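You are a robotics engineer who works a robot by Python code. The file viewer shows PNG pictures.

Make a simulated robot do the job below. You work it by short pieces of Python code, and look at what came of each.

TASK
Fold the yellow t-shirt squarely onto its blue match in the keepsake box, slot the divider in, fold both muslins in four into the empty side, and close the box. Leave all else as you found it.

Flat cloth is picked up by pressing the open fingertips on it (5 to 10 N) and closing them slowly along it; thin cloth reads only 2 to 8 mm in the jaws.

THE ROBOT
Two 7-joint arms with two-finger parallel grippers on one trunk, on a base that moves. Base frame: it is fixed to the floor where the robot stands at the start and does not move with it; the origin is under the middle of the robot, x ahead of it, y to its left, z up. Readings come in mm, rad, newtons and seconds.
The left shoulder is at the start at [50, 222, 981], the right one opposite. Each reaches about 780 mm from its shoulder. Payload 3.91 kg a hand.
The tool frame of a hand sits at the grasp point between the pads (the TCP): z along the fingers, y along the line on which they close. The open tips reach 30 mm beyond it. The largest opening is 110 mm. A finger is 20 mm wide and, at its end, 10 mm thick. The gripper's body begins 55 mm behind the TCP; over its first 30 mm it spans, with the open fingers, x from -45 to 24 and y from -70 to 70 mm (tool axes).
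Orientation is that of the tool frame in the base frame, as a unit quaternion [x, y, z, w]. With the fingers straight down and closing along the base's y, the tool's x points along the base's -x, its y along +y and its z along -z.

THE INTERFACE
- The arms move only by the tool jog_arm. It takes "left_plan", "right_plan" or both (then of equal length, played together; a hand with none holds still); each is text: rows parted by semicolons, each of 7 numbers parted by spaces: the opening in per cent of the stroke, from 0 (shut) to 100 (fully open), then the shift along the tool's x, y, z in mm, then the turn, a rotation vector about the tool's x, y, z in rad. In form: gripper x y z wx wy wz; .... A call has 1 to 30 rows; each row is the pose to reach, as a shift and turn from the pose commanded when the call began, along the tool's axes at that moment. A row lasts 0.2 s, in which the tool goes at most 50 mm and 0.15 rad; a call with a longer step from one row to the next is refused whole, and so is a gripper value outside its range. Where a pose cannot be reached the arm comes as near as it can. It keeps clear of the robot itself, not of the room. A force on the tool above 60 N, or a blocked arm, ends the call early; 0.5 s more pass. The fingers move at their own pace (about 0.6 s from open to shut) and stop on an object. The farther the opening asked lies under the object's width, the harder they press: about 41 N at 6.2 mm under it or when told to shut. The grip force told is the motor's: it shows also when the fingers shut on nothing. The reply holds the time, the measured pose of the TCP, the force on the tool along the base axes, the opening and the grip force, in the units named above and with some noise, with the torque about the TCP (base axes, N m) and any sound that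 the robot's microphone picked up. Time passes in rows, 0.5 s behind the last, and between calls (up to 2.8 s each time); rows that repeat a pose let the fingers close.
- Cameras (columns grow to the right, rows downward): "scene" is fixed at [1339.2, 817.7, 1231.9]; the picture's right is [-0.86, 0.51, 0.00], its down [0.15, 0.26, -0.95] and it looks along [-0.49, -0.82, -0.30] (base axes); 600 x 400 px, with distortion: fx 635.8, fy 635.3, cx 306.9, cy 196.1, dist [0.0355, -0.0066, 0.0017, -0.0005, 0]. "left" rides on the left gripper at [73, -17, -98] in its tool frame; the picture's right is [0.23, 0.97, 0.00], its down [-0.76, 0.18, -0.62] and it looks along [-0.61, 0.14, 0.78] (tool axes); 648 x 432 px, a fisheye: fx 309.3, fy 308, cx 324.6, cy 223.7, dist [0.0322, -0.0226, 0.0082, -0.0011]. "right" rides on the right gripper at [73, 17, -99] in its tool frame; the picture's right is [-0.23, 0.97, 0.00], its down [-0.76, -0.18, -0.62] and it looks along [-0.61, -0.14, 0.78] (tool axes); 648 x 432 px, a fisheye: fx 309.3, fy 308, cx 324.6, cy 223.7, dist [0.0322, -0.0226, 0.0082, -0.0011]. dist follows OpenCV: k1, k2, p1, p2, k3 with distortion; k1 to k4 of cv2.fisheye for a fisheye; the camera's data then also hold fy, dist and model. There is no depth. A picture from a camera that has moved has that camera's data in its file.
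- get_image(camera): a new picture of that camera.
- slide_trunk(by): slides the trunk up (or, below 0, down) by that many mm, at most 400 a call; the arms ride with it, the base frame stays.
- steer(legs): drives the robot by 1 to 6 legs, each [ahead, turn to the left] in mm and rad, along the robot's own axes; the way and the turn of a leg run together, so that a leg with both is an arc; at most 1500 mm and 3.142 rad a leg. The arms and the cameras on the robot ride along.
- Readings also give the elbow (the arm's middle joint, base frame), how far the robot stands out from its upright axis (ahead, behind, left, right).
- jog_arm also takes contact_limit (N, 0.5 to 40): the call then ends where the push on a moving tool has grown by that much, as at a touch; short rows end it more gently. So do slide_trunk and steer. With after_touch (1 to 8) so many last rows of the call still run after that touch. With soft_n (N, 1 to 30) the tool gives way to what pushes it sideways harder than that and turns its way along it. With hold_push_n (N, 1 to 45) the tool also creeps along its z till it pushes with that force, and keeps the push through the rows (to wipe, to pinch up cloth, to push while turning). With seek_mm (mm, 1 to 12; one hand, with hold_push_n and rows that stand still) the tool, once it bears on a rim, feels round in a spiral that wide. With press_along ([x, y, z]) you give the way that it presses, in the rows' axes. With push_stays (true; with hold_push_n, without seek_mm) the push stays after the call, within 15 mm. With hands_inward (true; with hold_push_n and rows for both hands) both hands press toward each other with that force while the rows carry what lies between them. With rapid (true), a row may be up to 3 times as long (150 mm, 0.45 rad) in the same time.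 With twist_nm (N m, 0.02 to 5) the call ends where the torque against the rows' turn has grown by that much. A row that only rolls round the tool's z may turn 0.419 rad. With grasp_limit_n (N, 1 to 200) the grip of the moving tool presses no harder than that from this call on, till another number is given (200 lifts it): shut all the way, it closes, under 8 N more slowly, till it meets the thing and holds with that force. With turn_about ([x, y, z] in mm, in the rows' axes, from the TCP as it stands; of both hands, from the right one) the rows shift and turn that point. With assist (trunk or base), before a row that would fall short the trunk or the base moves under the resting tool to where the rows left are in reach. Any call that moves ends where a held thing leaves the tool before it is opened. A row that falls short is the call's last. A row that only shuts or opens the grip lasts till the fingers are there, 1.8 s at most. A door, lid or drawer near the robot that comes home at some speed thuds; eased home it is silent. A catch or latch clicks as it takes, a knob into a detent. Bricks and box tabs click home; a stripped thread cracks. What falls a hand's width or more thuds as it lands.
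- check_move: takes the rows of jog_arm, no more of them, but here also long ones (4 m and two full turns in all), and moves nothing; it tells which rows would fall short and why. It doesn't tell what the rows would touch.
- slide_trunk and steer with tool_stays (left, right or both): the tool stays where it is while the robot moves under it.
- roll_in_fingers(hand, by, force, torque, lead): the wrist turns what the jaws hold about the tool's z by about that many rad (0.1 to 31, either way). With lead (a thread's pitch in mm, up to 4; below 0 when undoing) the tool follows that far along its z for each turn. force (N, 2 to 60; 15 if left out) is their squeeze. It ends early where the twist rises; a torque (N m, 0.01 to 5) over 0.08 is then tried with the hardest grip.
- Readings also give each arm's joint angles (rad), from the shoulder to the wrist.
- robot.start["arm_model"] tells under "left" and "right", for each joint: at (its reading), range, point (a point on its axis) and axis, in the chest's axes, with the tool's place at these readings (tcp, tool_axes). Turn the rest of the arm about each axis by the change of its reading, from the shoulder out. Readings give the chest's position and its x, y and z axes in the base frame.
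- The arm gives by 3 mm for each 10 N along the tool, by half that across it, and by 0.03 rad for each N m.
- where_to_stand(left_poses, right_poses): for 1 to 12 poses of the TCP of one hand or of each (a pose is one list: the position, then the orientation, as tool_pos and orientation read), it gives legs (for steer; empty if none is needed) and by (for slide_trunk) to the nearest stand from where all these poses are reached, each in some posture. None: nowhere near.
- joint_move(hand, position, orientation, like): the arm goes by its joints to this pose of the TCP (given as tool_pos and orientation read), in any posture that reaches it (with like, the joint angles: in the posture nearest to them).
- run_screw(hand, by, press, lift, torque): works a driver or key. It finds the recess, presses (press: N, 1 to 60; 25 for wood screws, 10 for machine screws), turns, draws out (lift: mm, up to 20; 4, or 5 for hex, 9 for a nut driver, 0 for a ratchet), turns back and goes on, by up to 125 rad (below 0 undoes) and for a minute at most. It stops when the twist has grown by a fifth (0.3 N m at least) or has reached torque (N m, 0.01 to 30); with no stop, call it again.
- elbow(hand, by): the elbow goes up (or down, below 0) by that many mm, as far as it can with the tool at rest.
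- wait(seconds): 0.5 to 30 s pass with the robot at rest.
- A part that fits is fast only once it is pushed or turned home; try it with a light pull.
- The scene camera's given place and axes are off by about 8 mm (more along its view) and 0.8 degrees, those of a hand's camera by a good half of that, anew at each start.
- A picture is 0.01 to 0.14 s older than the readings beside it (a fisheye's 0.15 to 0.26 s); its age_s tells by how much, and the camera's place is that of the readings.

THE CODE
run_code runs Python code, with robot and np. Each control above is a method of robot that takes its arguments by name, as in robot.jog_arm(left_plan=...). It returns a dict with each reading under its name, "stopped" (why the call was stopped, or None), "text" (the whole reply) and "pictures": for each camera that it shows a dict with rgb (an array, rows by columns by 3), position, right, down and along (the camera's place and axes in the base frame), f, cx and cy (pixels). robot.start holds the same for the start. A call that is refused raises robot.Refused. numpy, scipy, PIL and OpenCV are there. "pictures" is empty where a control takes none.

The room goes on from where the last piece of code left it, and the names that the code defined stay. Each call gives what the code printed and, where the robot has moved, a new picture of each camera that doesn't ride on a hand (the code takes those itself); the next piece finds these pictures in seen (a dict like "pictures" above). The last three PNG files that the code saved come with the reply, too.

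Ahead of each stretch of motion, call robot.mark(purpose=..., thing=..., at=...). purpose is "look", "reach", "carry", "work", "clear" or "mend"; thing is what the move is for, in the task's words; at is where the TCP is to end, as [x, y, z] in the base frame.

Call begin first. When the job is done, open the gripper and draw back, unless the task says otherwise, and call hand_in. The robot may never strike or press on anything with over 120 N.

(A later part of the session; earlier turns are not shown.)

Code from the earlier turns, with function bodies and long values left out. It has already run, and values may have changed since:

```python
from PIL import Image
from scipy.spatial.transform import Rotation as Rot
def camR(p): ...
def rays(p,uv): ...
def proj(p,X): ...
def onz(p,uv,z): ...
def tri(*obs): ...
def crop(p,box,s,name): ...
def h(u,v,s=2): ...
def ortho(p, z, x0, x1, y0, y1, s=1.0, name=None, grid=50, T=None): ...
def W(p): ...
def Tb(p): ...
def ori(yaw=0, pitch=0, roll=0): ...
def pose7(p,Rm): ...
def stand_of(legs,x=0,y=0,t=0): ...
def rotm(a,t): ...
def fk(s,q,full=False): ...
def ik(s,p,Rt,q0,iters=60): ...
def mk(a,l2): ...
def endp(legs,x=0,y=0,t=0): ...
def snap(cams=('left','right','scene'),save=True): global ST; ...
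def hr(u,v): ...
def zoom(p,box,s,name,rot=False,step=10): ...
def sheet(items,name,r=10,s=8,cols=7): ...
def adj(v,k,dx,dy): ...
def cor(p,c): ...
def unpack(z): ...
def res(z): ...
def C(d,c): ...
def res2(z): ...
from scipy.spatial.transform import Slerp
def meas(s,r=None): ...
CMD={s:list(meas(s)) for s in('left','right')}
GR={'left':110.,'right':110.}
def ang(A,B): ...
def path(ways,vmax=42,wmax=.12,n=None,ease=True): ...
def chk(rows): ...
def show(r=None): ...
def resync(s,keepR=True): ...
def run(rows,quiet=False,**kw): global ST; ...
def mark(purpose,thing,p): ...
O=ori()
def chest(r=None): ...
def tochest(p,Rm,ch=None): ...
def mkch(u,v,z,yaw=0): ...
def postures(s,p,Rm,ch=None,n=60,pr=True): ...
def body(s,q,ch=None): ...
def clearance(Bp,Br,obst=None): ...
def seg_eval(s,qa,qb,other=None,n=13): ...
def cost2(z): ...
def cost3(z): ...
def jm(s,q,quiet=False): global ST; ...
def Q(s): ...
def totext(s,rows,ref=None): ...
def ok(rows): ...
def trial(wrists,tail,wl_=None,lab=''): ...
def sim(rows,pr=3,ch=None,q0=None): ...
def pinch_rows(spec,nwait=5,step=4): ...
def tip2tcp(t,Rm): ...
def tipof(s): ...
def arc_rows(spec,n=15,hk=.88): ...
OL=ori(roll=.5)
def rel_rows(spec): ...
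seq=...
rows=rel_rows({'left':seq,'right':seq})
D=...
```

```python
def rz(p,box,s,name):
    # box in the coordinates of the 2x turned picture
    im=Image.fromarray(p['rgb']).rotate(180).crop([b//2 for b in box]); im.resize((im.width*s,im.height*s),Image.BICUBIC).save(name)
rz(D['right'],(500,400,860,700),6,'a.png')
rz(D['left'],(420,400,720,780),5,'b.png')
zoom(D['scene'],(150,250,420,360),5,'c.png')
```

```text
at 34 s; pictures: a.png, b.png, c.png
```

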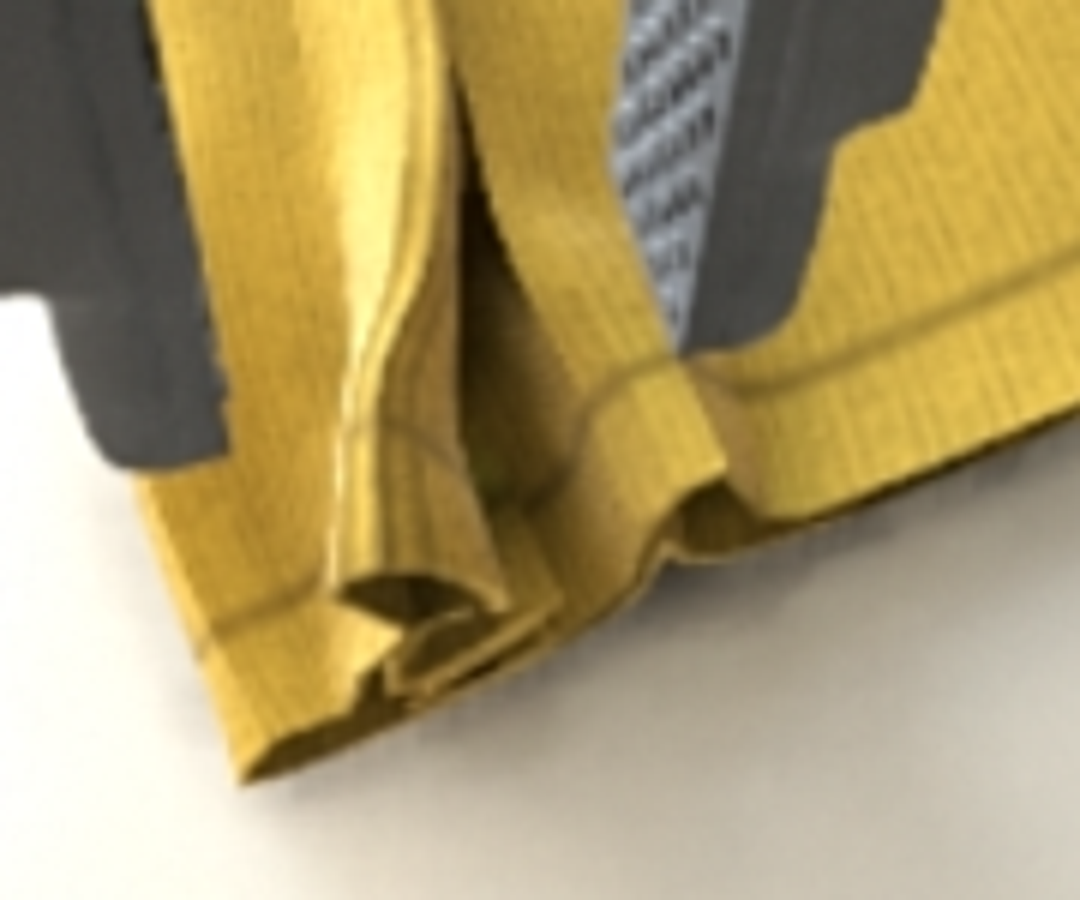

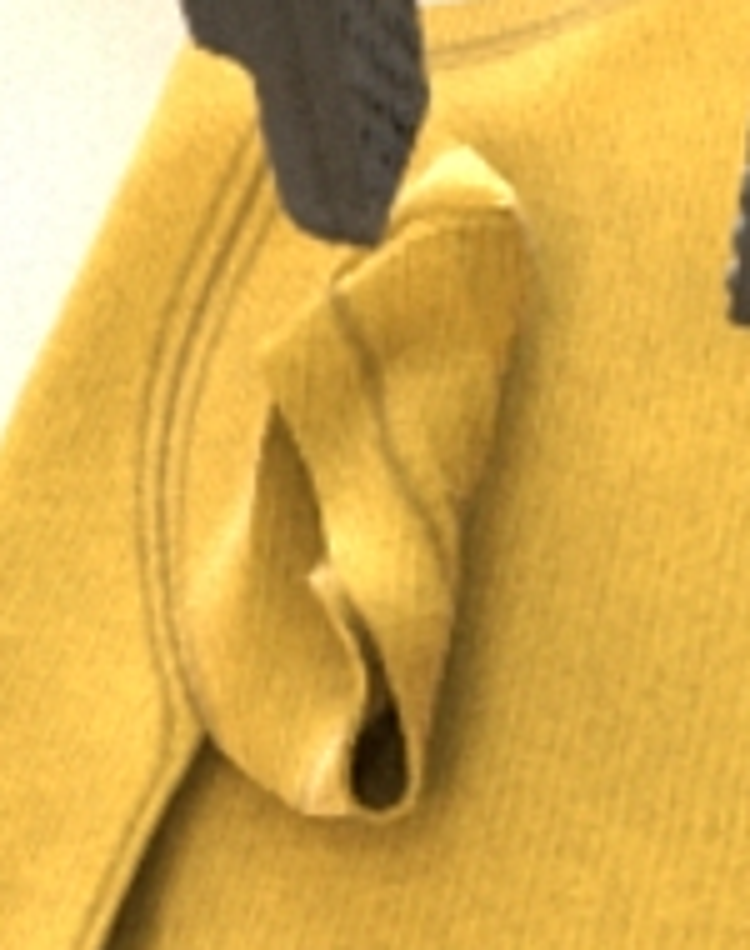

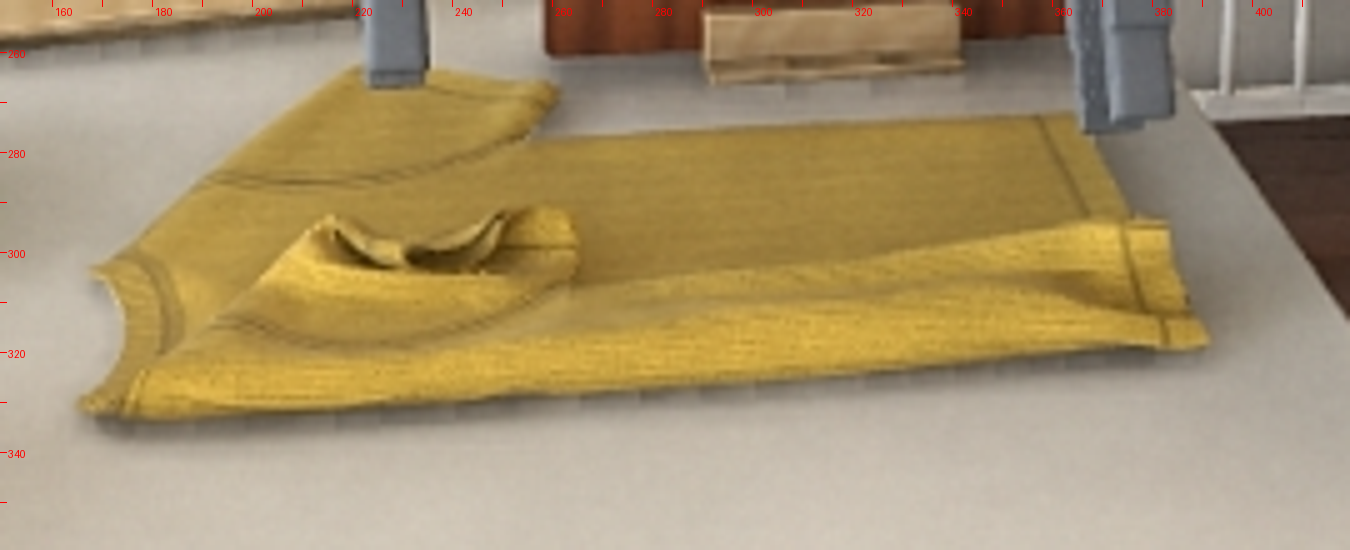

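```python
def spread_rows(spec,nwait=4,n=8):
    """spec: {hand:(direction of the sweeping finger, final opening)}; the other finger stays"""
    out={}
    for s,(d,g1) in spec.items():
        p,Rm=CMD[s]; g0=GR[s]; gl=[g0]*nwait+list(np.linspace(g0,g1,n+1)[1:])
        out[s]=[(p+np.array(d,float)*(g-g0)/2,Rm,g) for g in gl]
    return out
rows=path({'left':[([915,315,832],O,0),([912,338,799],O,0)],'right':[([688,345,832],O,0),([688,357,799],O,0)]},vmax=35)
if ok(rows):
    mark('mend','yellow t-shirt',[912,338,795]); run(rows)
    run(spread_rows({'left':([0,-1,0],85),'right':([0,-1,0],70)},n=10),hold_push_n=4); D=snap()
    ortho(C(D,'scene'),765,640,1060,60,480,2.2,'c.png',25,W)
```

```text
check 7 rows: every row is in reach
left  pos [912.6 337.4 797.2] err [ 0.6 -0.6 -1.8] aerr 0.004 F [ 0.8 -0.2  0.3] grip 0.0 31.6N elbow [ 737.  556. 1056.] q [1.868, 0.367, -1.995, 1.44, -1.243, 1.309, -2.182]
right pos [687.8 357.2 797.8] err [-0.2  0.2 -1.2] aerr 0.003 F [ 1.1 -0.3  0.5] grip 0.0 29.5N elbow [ 760.   79. 1006.] q [1.662, -0.124, -1.613, 1.761, -1.492, 1.503, -1.25]
stopped: None | chest [416. 241. 981.] | time_s: 36.1 / left joints allow a turn about the tool's z of: [0.873, -5.411] / right joints allow a turn about the tool's z of: [4.538, -1.745]
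left  pos [912.3 296.2 794.5] err [ 0.3  0.7 -4.5] aerr 0.007 F [0.3 1.2 4.4] grip 85.1 0.1N elbow [ 748.  522. 1051.] q [1.84, 0.25, -1.969, 1.363, -1.236, 1.319, -2.129]
right pos [687.8 322.9 793.3] err [-0.2  0.9 -5.7] aerr 0.007 F [1.7 2.5 5.4] grip 70.0 0.1N elbow [ 764.   46. 1005.] q [1.658, -0.014, -1.627, 1.892, -1.508, 1.494, -1.237]
stopped: None | chest [416. 241. 981.] | time_s: 39.4 / left joints allow a turn about the tool's z of: [0.873, -5.411] / right joints allow a turn about the tool's z of: [4.189, -1.745]
pics 6
at 41 s; pictures: scene, left.png, right.png, c.png
```

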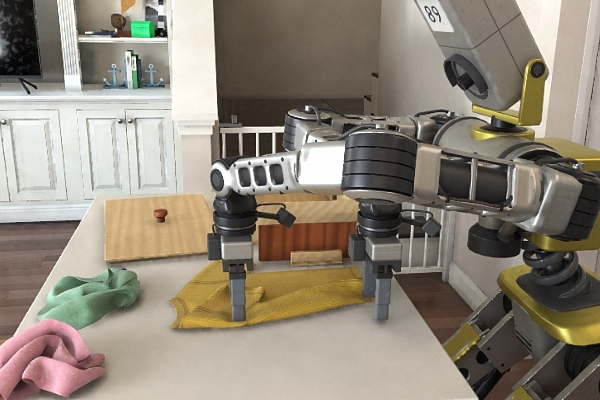

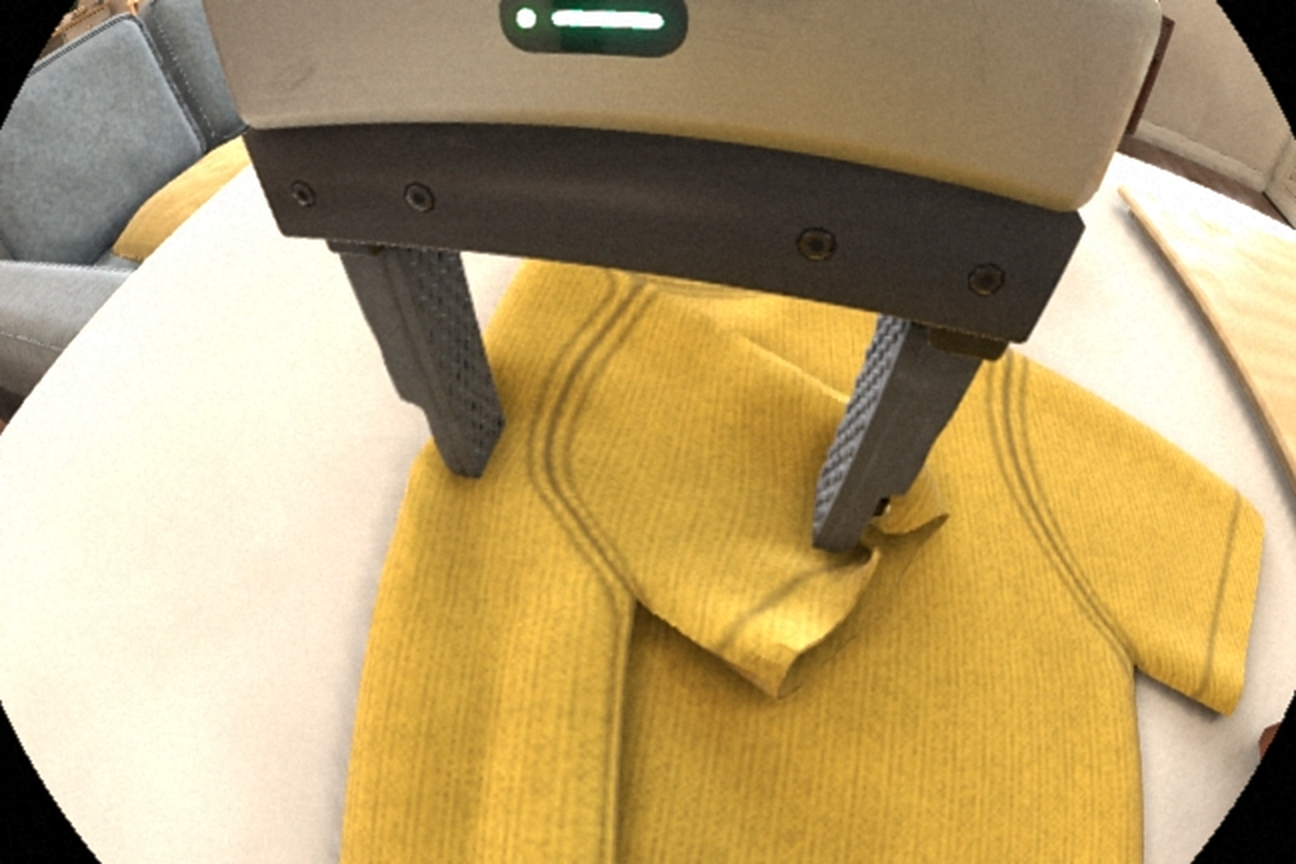

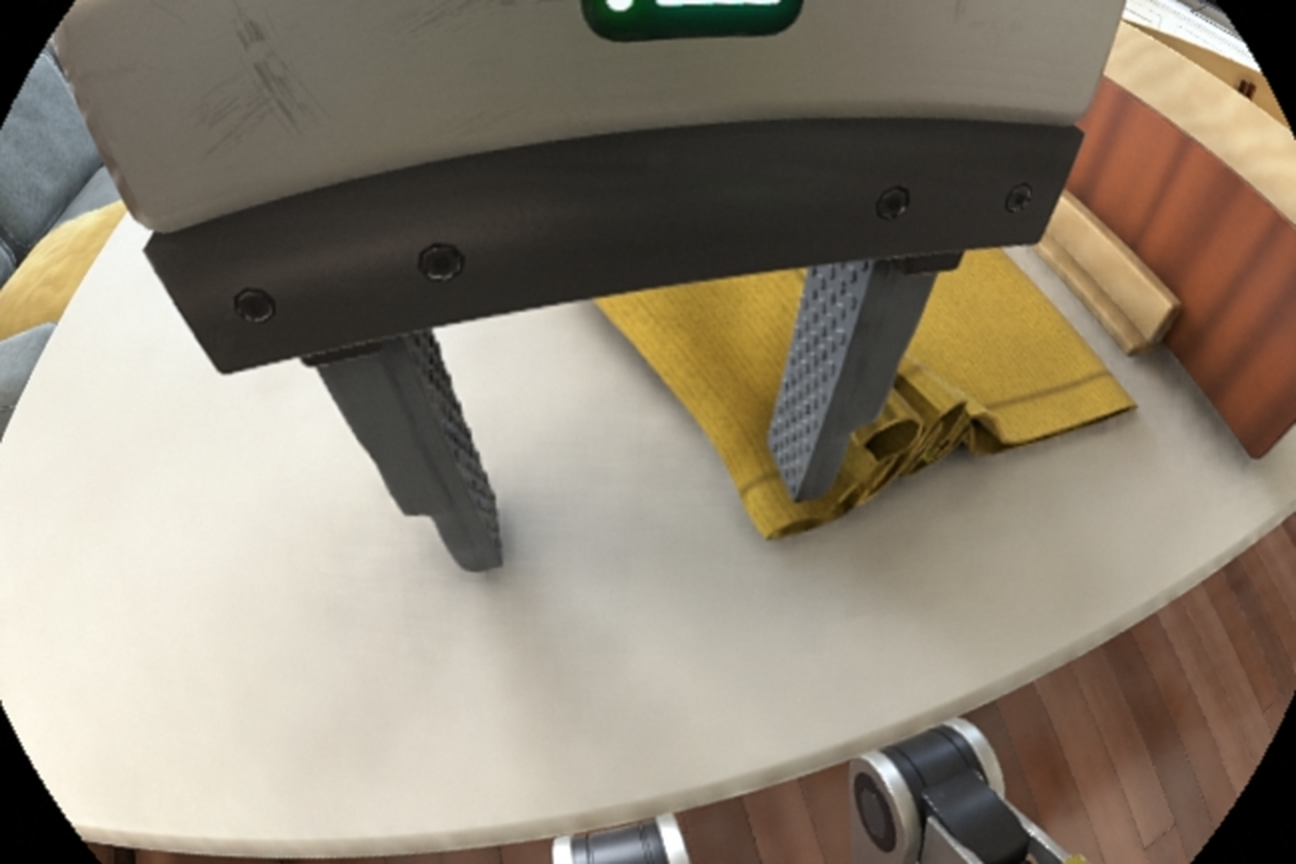

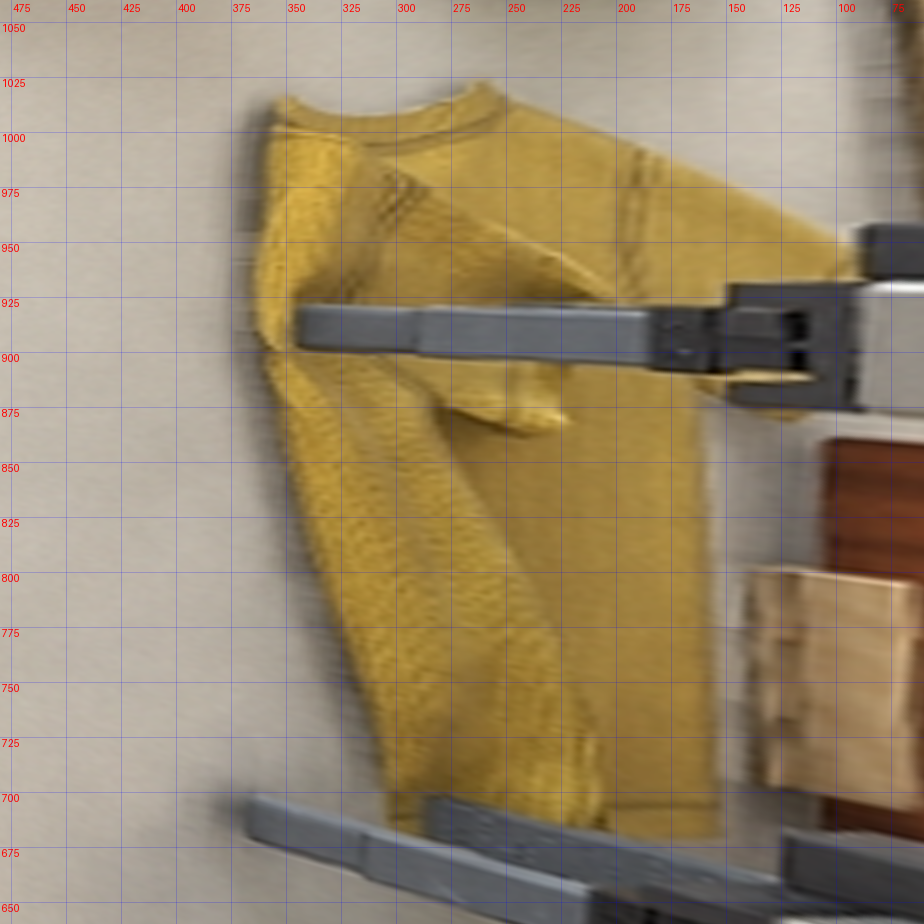

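```python
def slide_rows(spec,n=10,nwait=1):
    w=np.ones(n); w[0]=.5; w[-1]=.5; T=np.r_[np.zeros(nwait),np.cumsum(w)/w.sum()]
    return {s:[(CMD[s][0]+np.array(d,float)*t,CMD[s][1],GR[s]) for t in T] for s,d in spec.items()}
rows=slide_rows({'left':[0,18,0],'right':[-5,88,0]},n=12)
if ok(rows):
    mark('mend','yellow t-shirt',rows['right'][-1][0]); run(rows,hold_push_n=4); D=snap()
    ortho(C(D,'scene'),765,640,1060,60,480,2.2,'c.png',25,W)
```

```text
check 13 rows: every row is in reach
left  pos [912.4 311.7 794.5] err [ 0.4 -1.8  1.3] aerr 0.002 F [-0.9 -0.6  3.8] grip 85.1 0.1N elbow [ 745.  536. 1051.] q [1.843, 0.298, -1.972, 1.398, -1.246, 1.314, -2.149]
right pos [682.3 409.8 792.7] err [-0.7 -0.2  1. ] aerr 0.007 F [ 0.4 -1.9  2.4] grip 70.3 0.6N elbow [ 744.  130. 1001.] q [1.648, -0.304, -1.62, 1.548, -1.496, 1.508, -1.288]
stopped: None | chest [416. 240. 981.] | time_s: 45.8 / left joints allow a turn about the tool's z of: [0.873, -5.411] / right joints allow a turn about the tool's z of: [4.363, -1.571]
pics 7
at 46 s; pictures: scene, left.png, right.png, c.png
```

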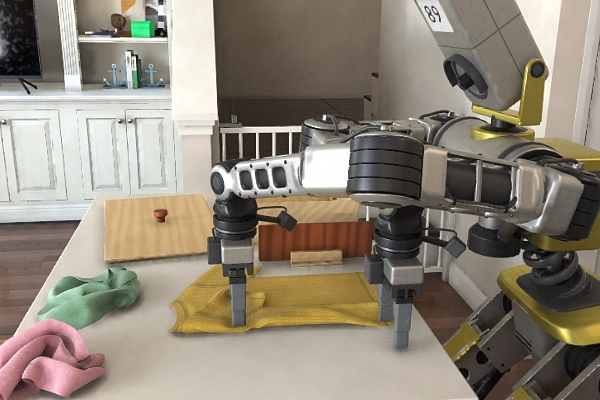

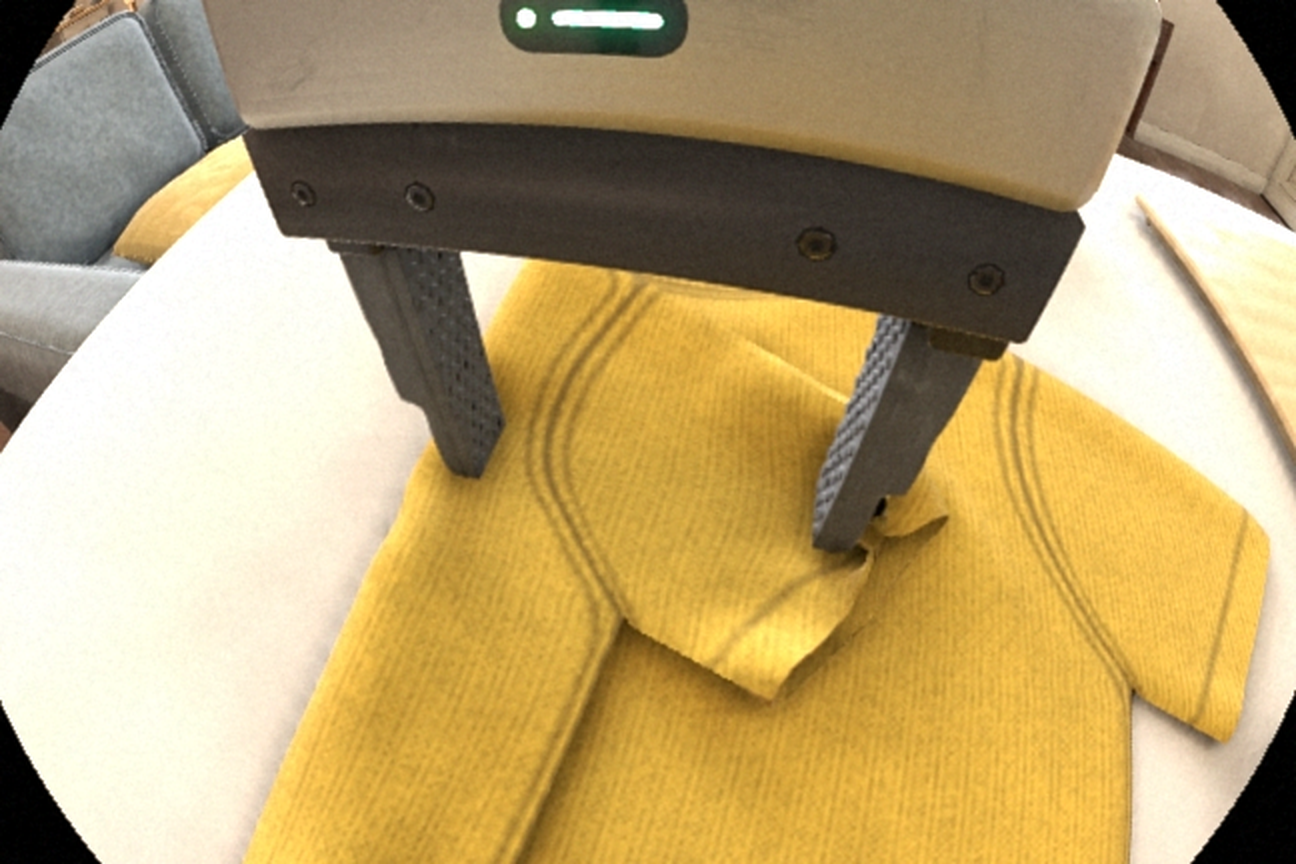

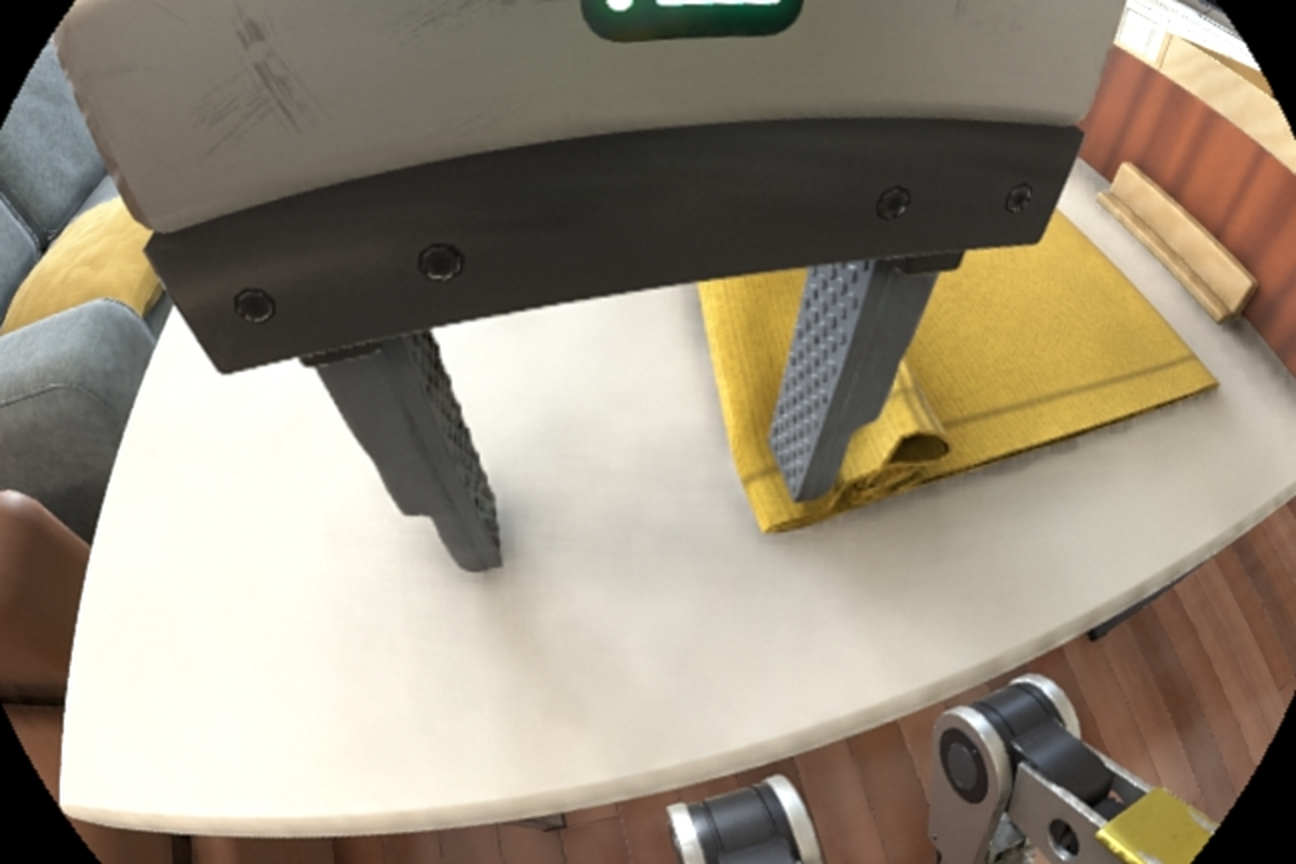

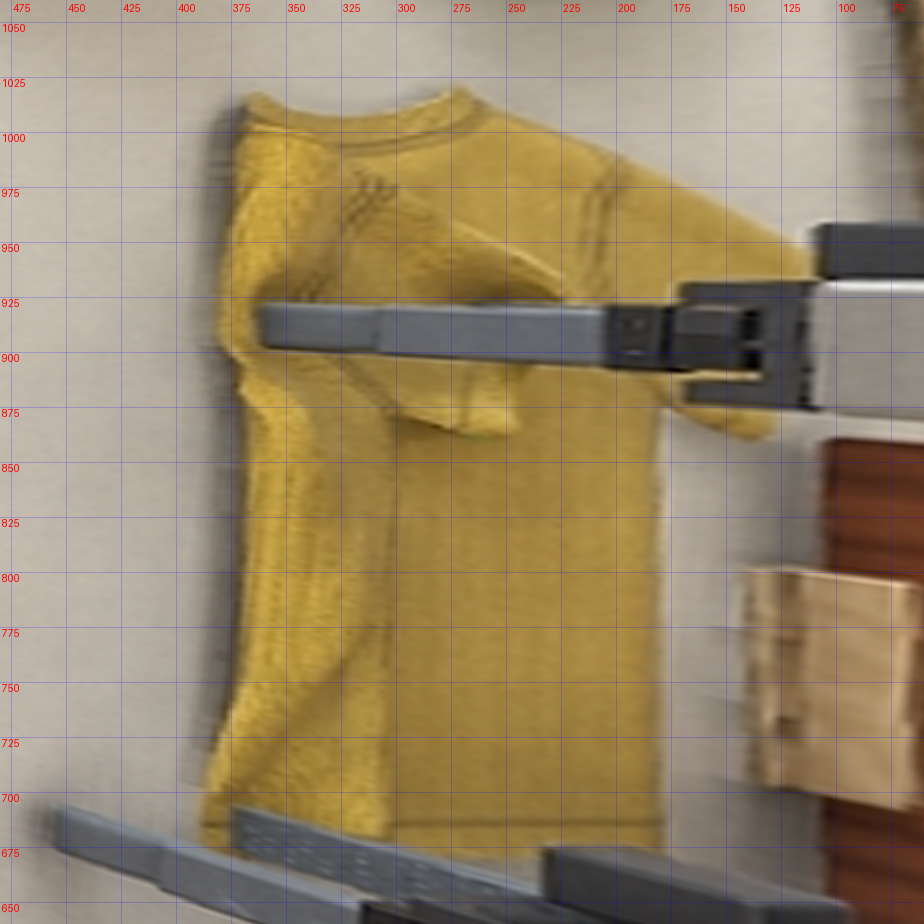

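```python
ortho(C(D,'left'),764,820,1040,60,400,3,'a.png',25,W)
ortho(C(D,'right'),764,640,850,100,420,3,'b.png',25,W)
rows=path({'left':[([912,305,830],O,85),([925,160,835],O,30),([927,125,797],O,26)],'right':[([682,400,830],O,70),([686,235,835],O,30),([685,197,797],O,26)]})
chk(rows); sim(rows,pr=20);
```

```text
check 8 rows: every row is in reach
left 0 [912. 311. 813.] [ 1.87  0.3  -1.96  1.4  -1.23  1.35 -2.15] elbow [ 741.  537. 1060.] 0 0.0
left 7 [927. 125. 797.] [ 1.67 -0.37 -1.81  0.57 -1.29  1.5  -2.24] elbow [ 734.  340. 1002.] 0 0.0
right 0 [682. 407. 812.] [ 1.68 -0.29 -1.58  1.56 -1.47  1.54 -1.28] elbow [ 745.  125. 1011.] 0 0.0
right 7 [685. 197. 797.] [ 1.63  0.43 -1.6   2.28 -1.53  1.53 -1.28] elbow [747. -85. 997.] 0 0.0
at 46 s; pictures: scene, a.png, b.png
```

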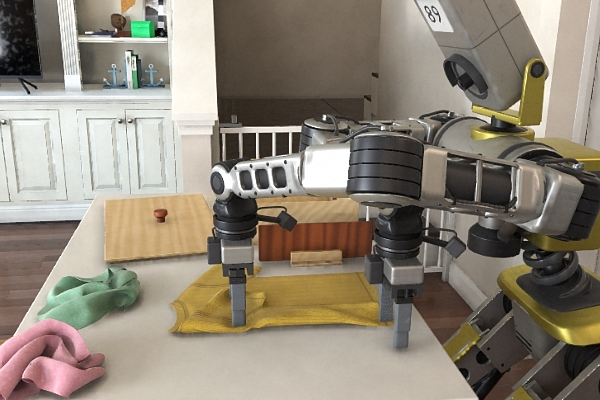

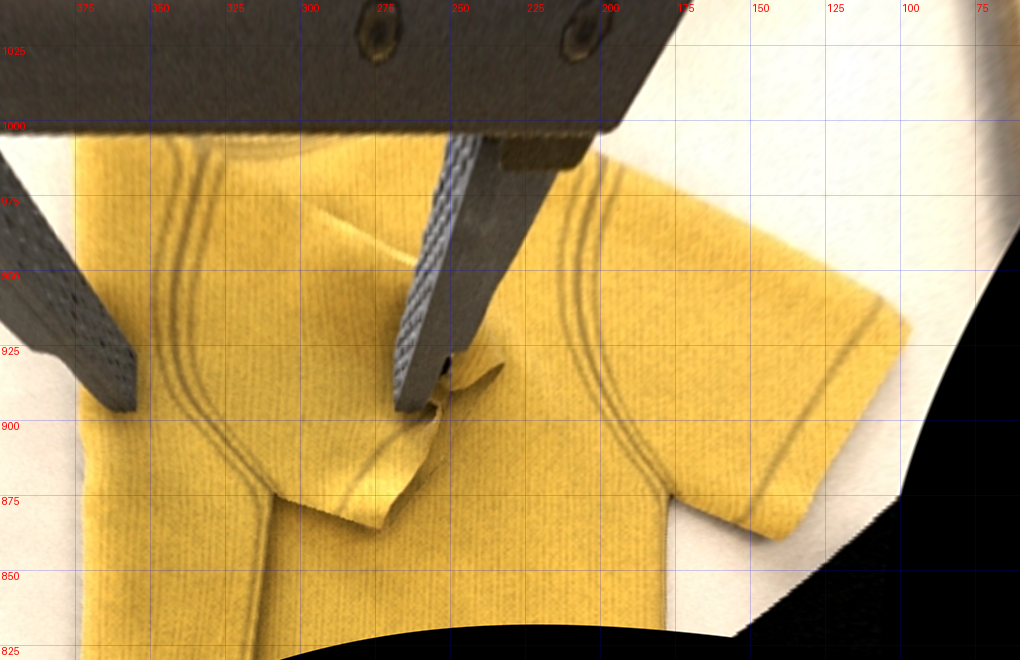

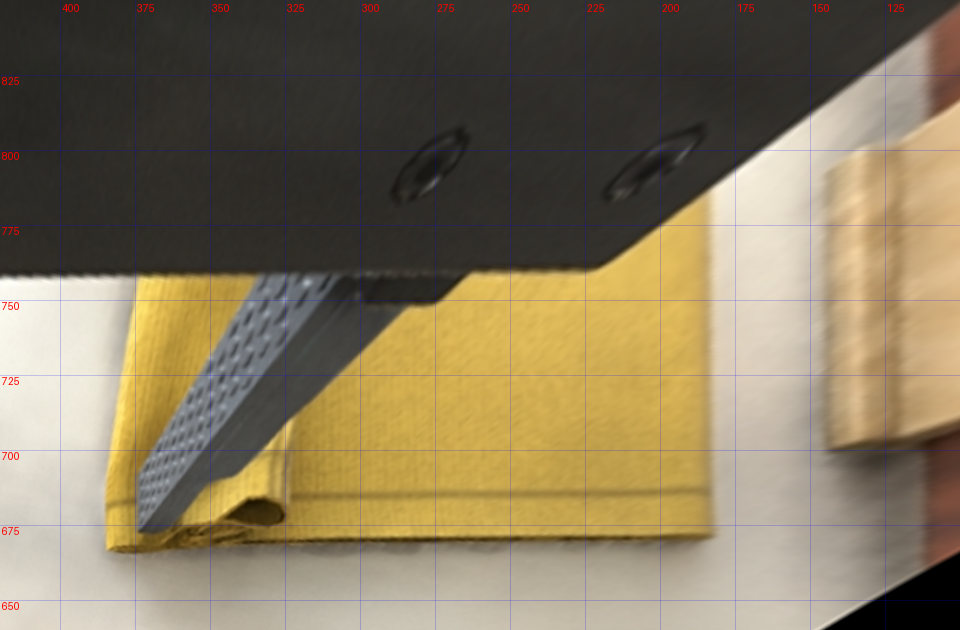

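```python
rows=path({'left':[([912,308,822],O,85),([920,240,840],O,50),([926,140,828],O,28),([926,124,797],O,28)],'right':[([682,406,822],O,70),([684,330,840],O,45),([684,212,828],O,28),([684,199,797],O,28)]})
if ok(rows):
    mark('reach','yellow t-shirt',[926,124,793]); r=run(rows)
    if not r['stopped']:
        run(pinch_rows({'left':[0,1,0],'right':[0,1,0]},step=3.7),hold_push_n=7)
    D=snap()
```

```text
check 8 rows: every row is in reach
left  pos [925.4 123.3 796.5] err [-0.6 -0.7 -0.5] aerr 0.003 F [0.5 1.2 0. ] grip 28.1 0.1N elbow [ 733.  338. 1007.] q [1.691, -0.382, -1.887, 0.569, -1.208, 1.475, -2.234]
right pos [683.4 199.2 796. ] err [-0.6  0.2 -1. ] aerr 0.003 F [0.8 0.9 0.8] grip 28.1 0.1N elbow [749. -82. 994.] q [1.62, 0.422, -1.592, 2.281, -1.538, 1.541, -1.272]
stopped: None | chest [416. 241. 981.] | time_s: 47.9 / left joints allow a turn about the tool's z of: [0.698, -5.236] / right joints allow a turn about the tool's z of: [4.189, -1.571]
left  pos [925.6 133.6 792.4] err [-0.4 -1.4 -4.6] aerr 0.007 F [ 0.3 -0.6  7. ] grip 2.3 4.8N elbow [ 740.  354. 1009.] q [1.696, -0.323, -1.888, 0.663, -1.216, 1.443, -2.204]
right pos [683.1 210.  792.5] err [-0.9 -0.  -4.5] aerr 0.004 F [ 0.9 -2.5  7.2] grip 2.6 5.0N elbow [753. -70. 991.] q [1.609, 0.382, -1.599, 2.255, -1.552, 1.538, -1.257]
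stopped: None | chest [415. 241. 981.] | time_s: 50.4 / left joints allow a turn about the tool's z of: [0.698, -5.236] / right joints allow a turn about the tool's z of: [4.189, -1.745]
pics 8
at 50 s; pictures: scene, left.png, right.png
```

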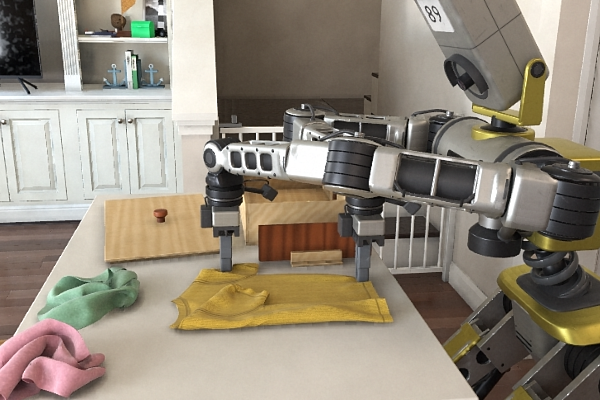

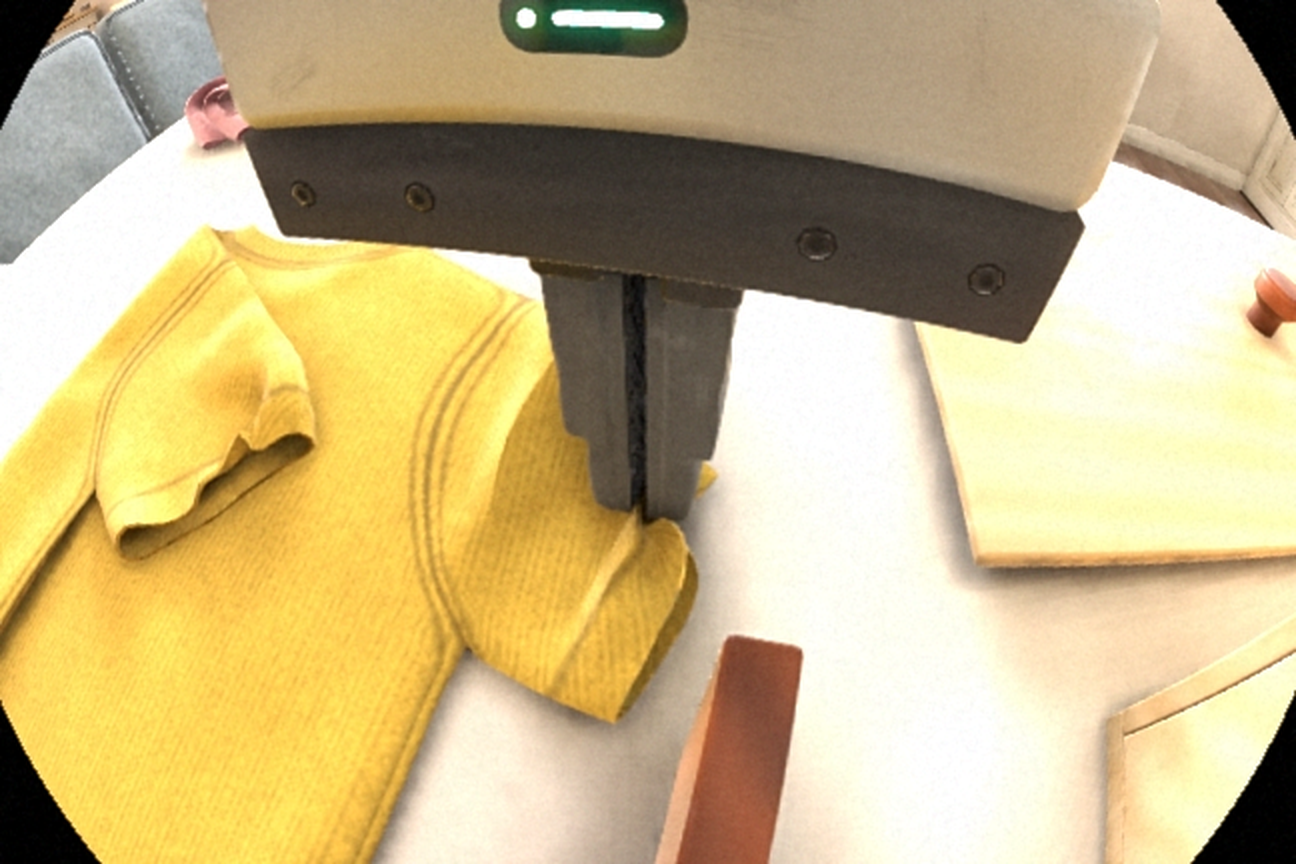

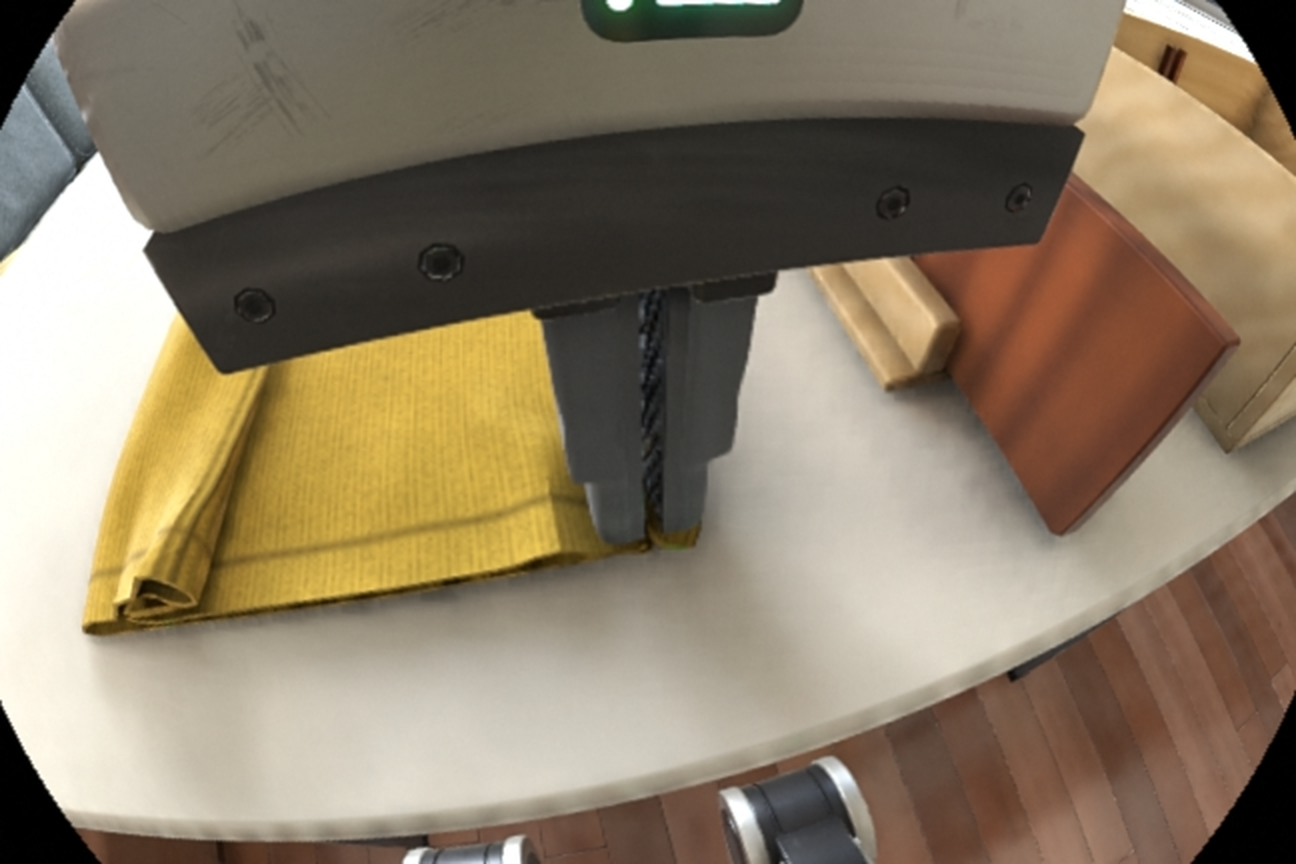

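```python
rz(D['right'],(520,440,760,600),8,'a.png')
rz(D['left'],(520,420,760,640),8,'b.png')
ortho(C(D,'scene'),765,640,1060,60,480,2.2,'c.png',25,W)
```

```text
at 50 s; pictures: a.png, b.png, c.png
```

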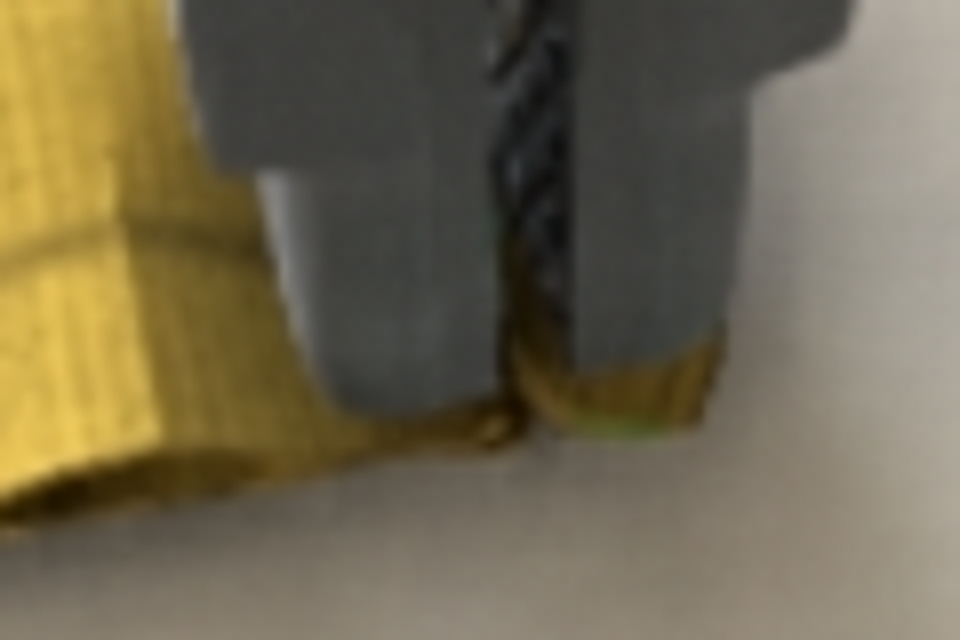

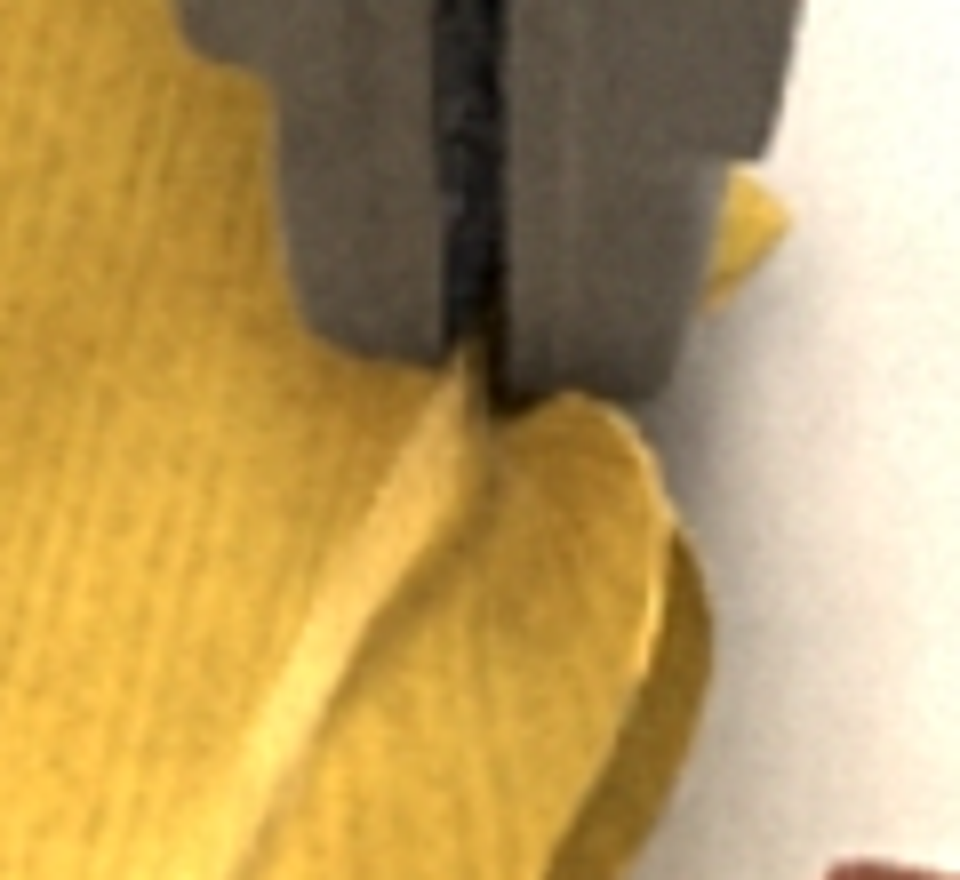

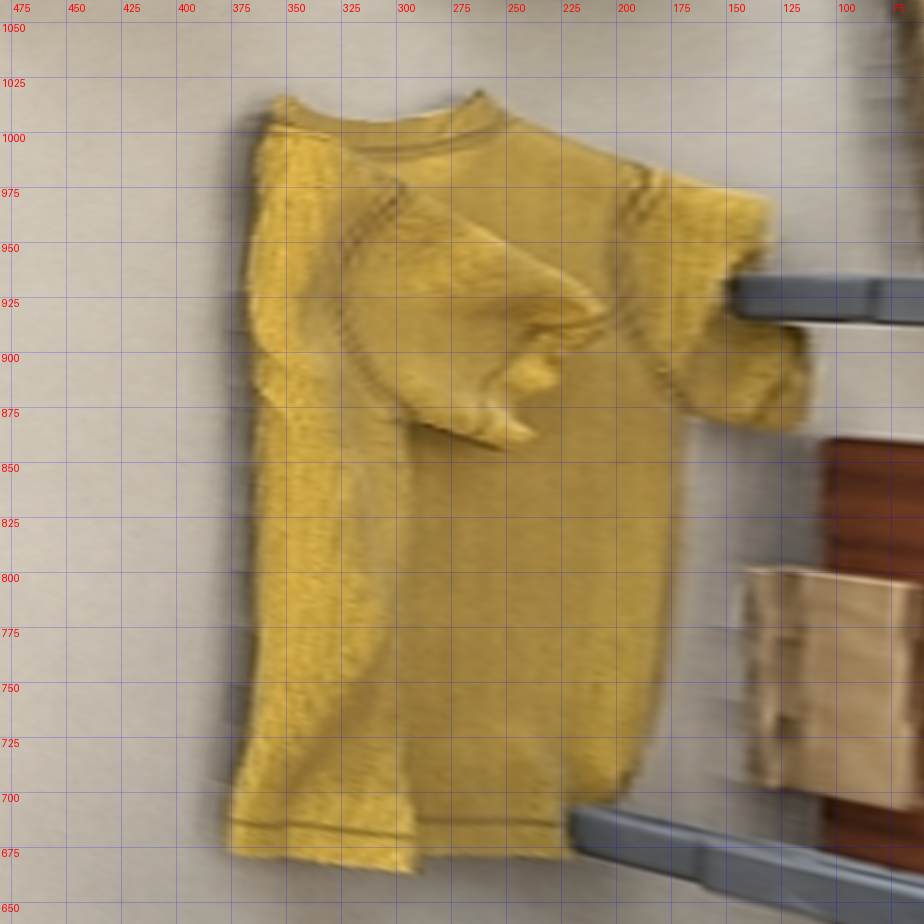

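```python
OR_=ori(roll=-.4)
rows=arc_rows({'left':([924,322,781],OR_,88),'right':([684,246,772],OR_,26)})
if ok(rows):
    mark('work','yellow t-shirt',rows['left'][-1][0]); run(rows); D=snap()
    ortho(C(D,'scene'),765,640,1060,60,480,2.2,'c.png',25,W)
```

```text
check 15 rows: every row is in reach
left  pos [924.1 333.1 806.8] err [ 0.1 -0.6 -1.8] aerr 0.008 F [0.8 0.7 1.3] grip 2.3 4.0N elbow [ 722.  610. 1009.] q [1.695, 0.571, -1.754, 1.456, -1.178, 1.176, -2.349]
right pos [683.8 257.6 799.1] err [-0.2 -0.  -0.5] aerr 0.006 F [-0.9  0.5 -0.5] grip 1.7 41.2N elbow [ 760.   59. 1030.] q [1.747, -0.056, -1.721, 1.869, -1.311, 1.742, -1.23]
stopped: None | chest [416. 241. 981.] | time_s: 53.8 / left joints allow a turn about the tool's z of: [0.698, -5.76] / right joints allow a turn about the tool's z of: [4.538, -1.745]
pics 9
at 54 s; pictures: scene, left.png, right.png, c.png
```

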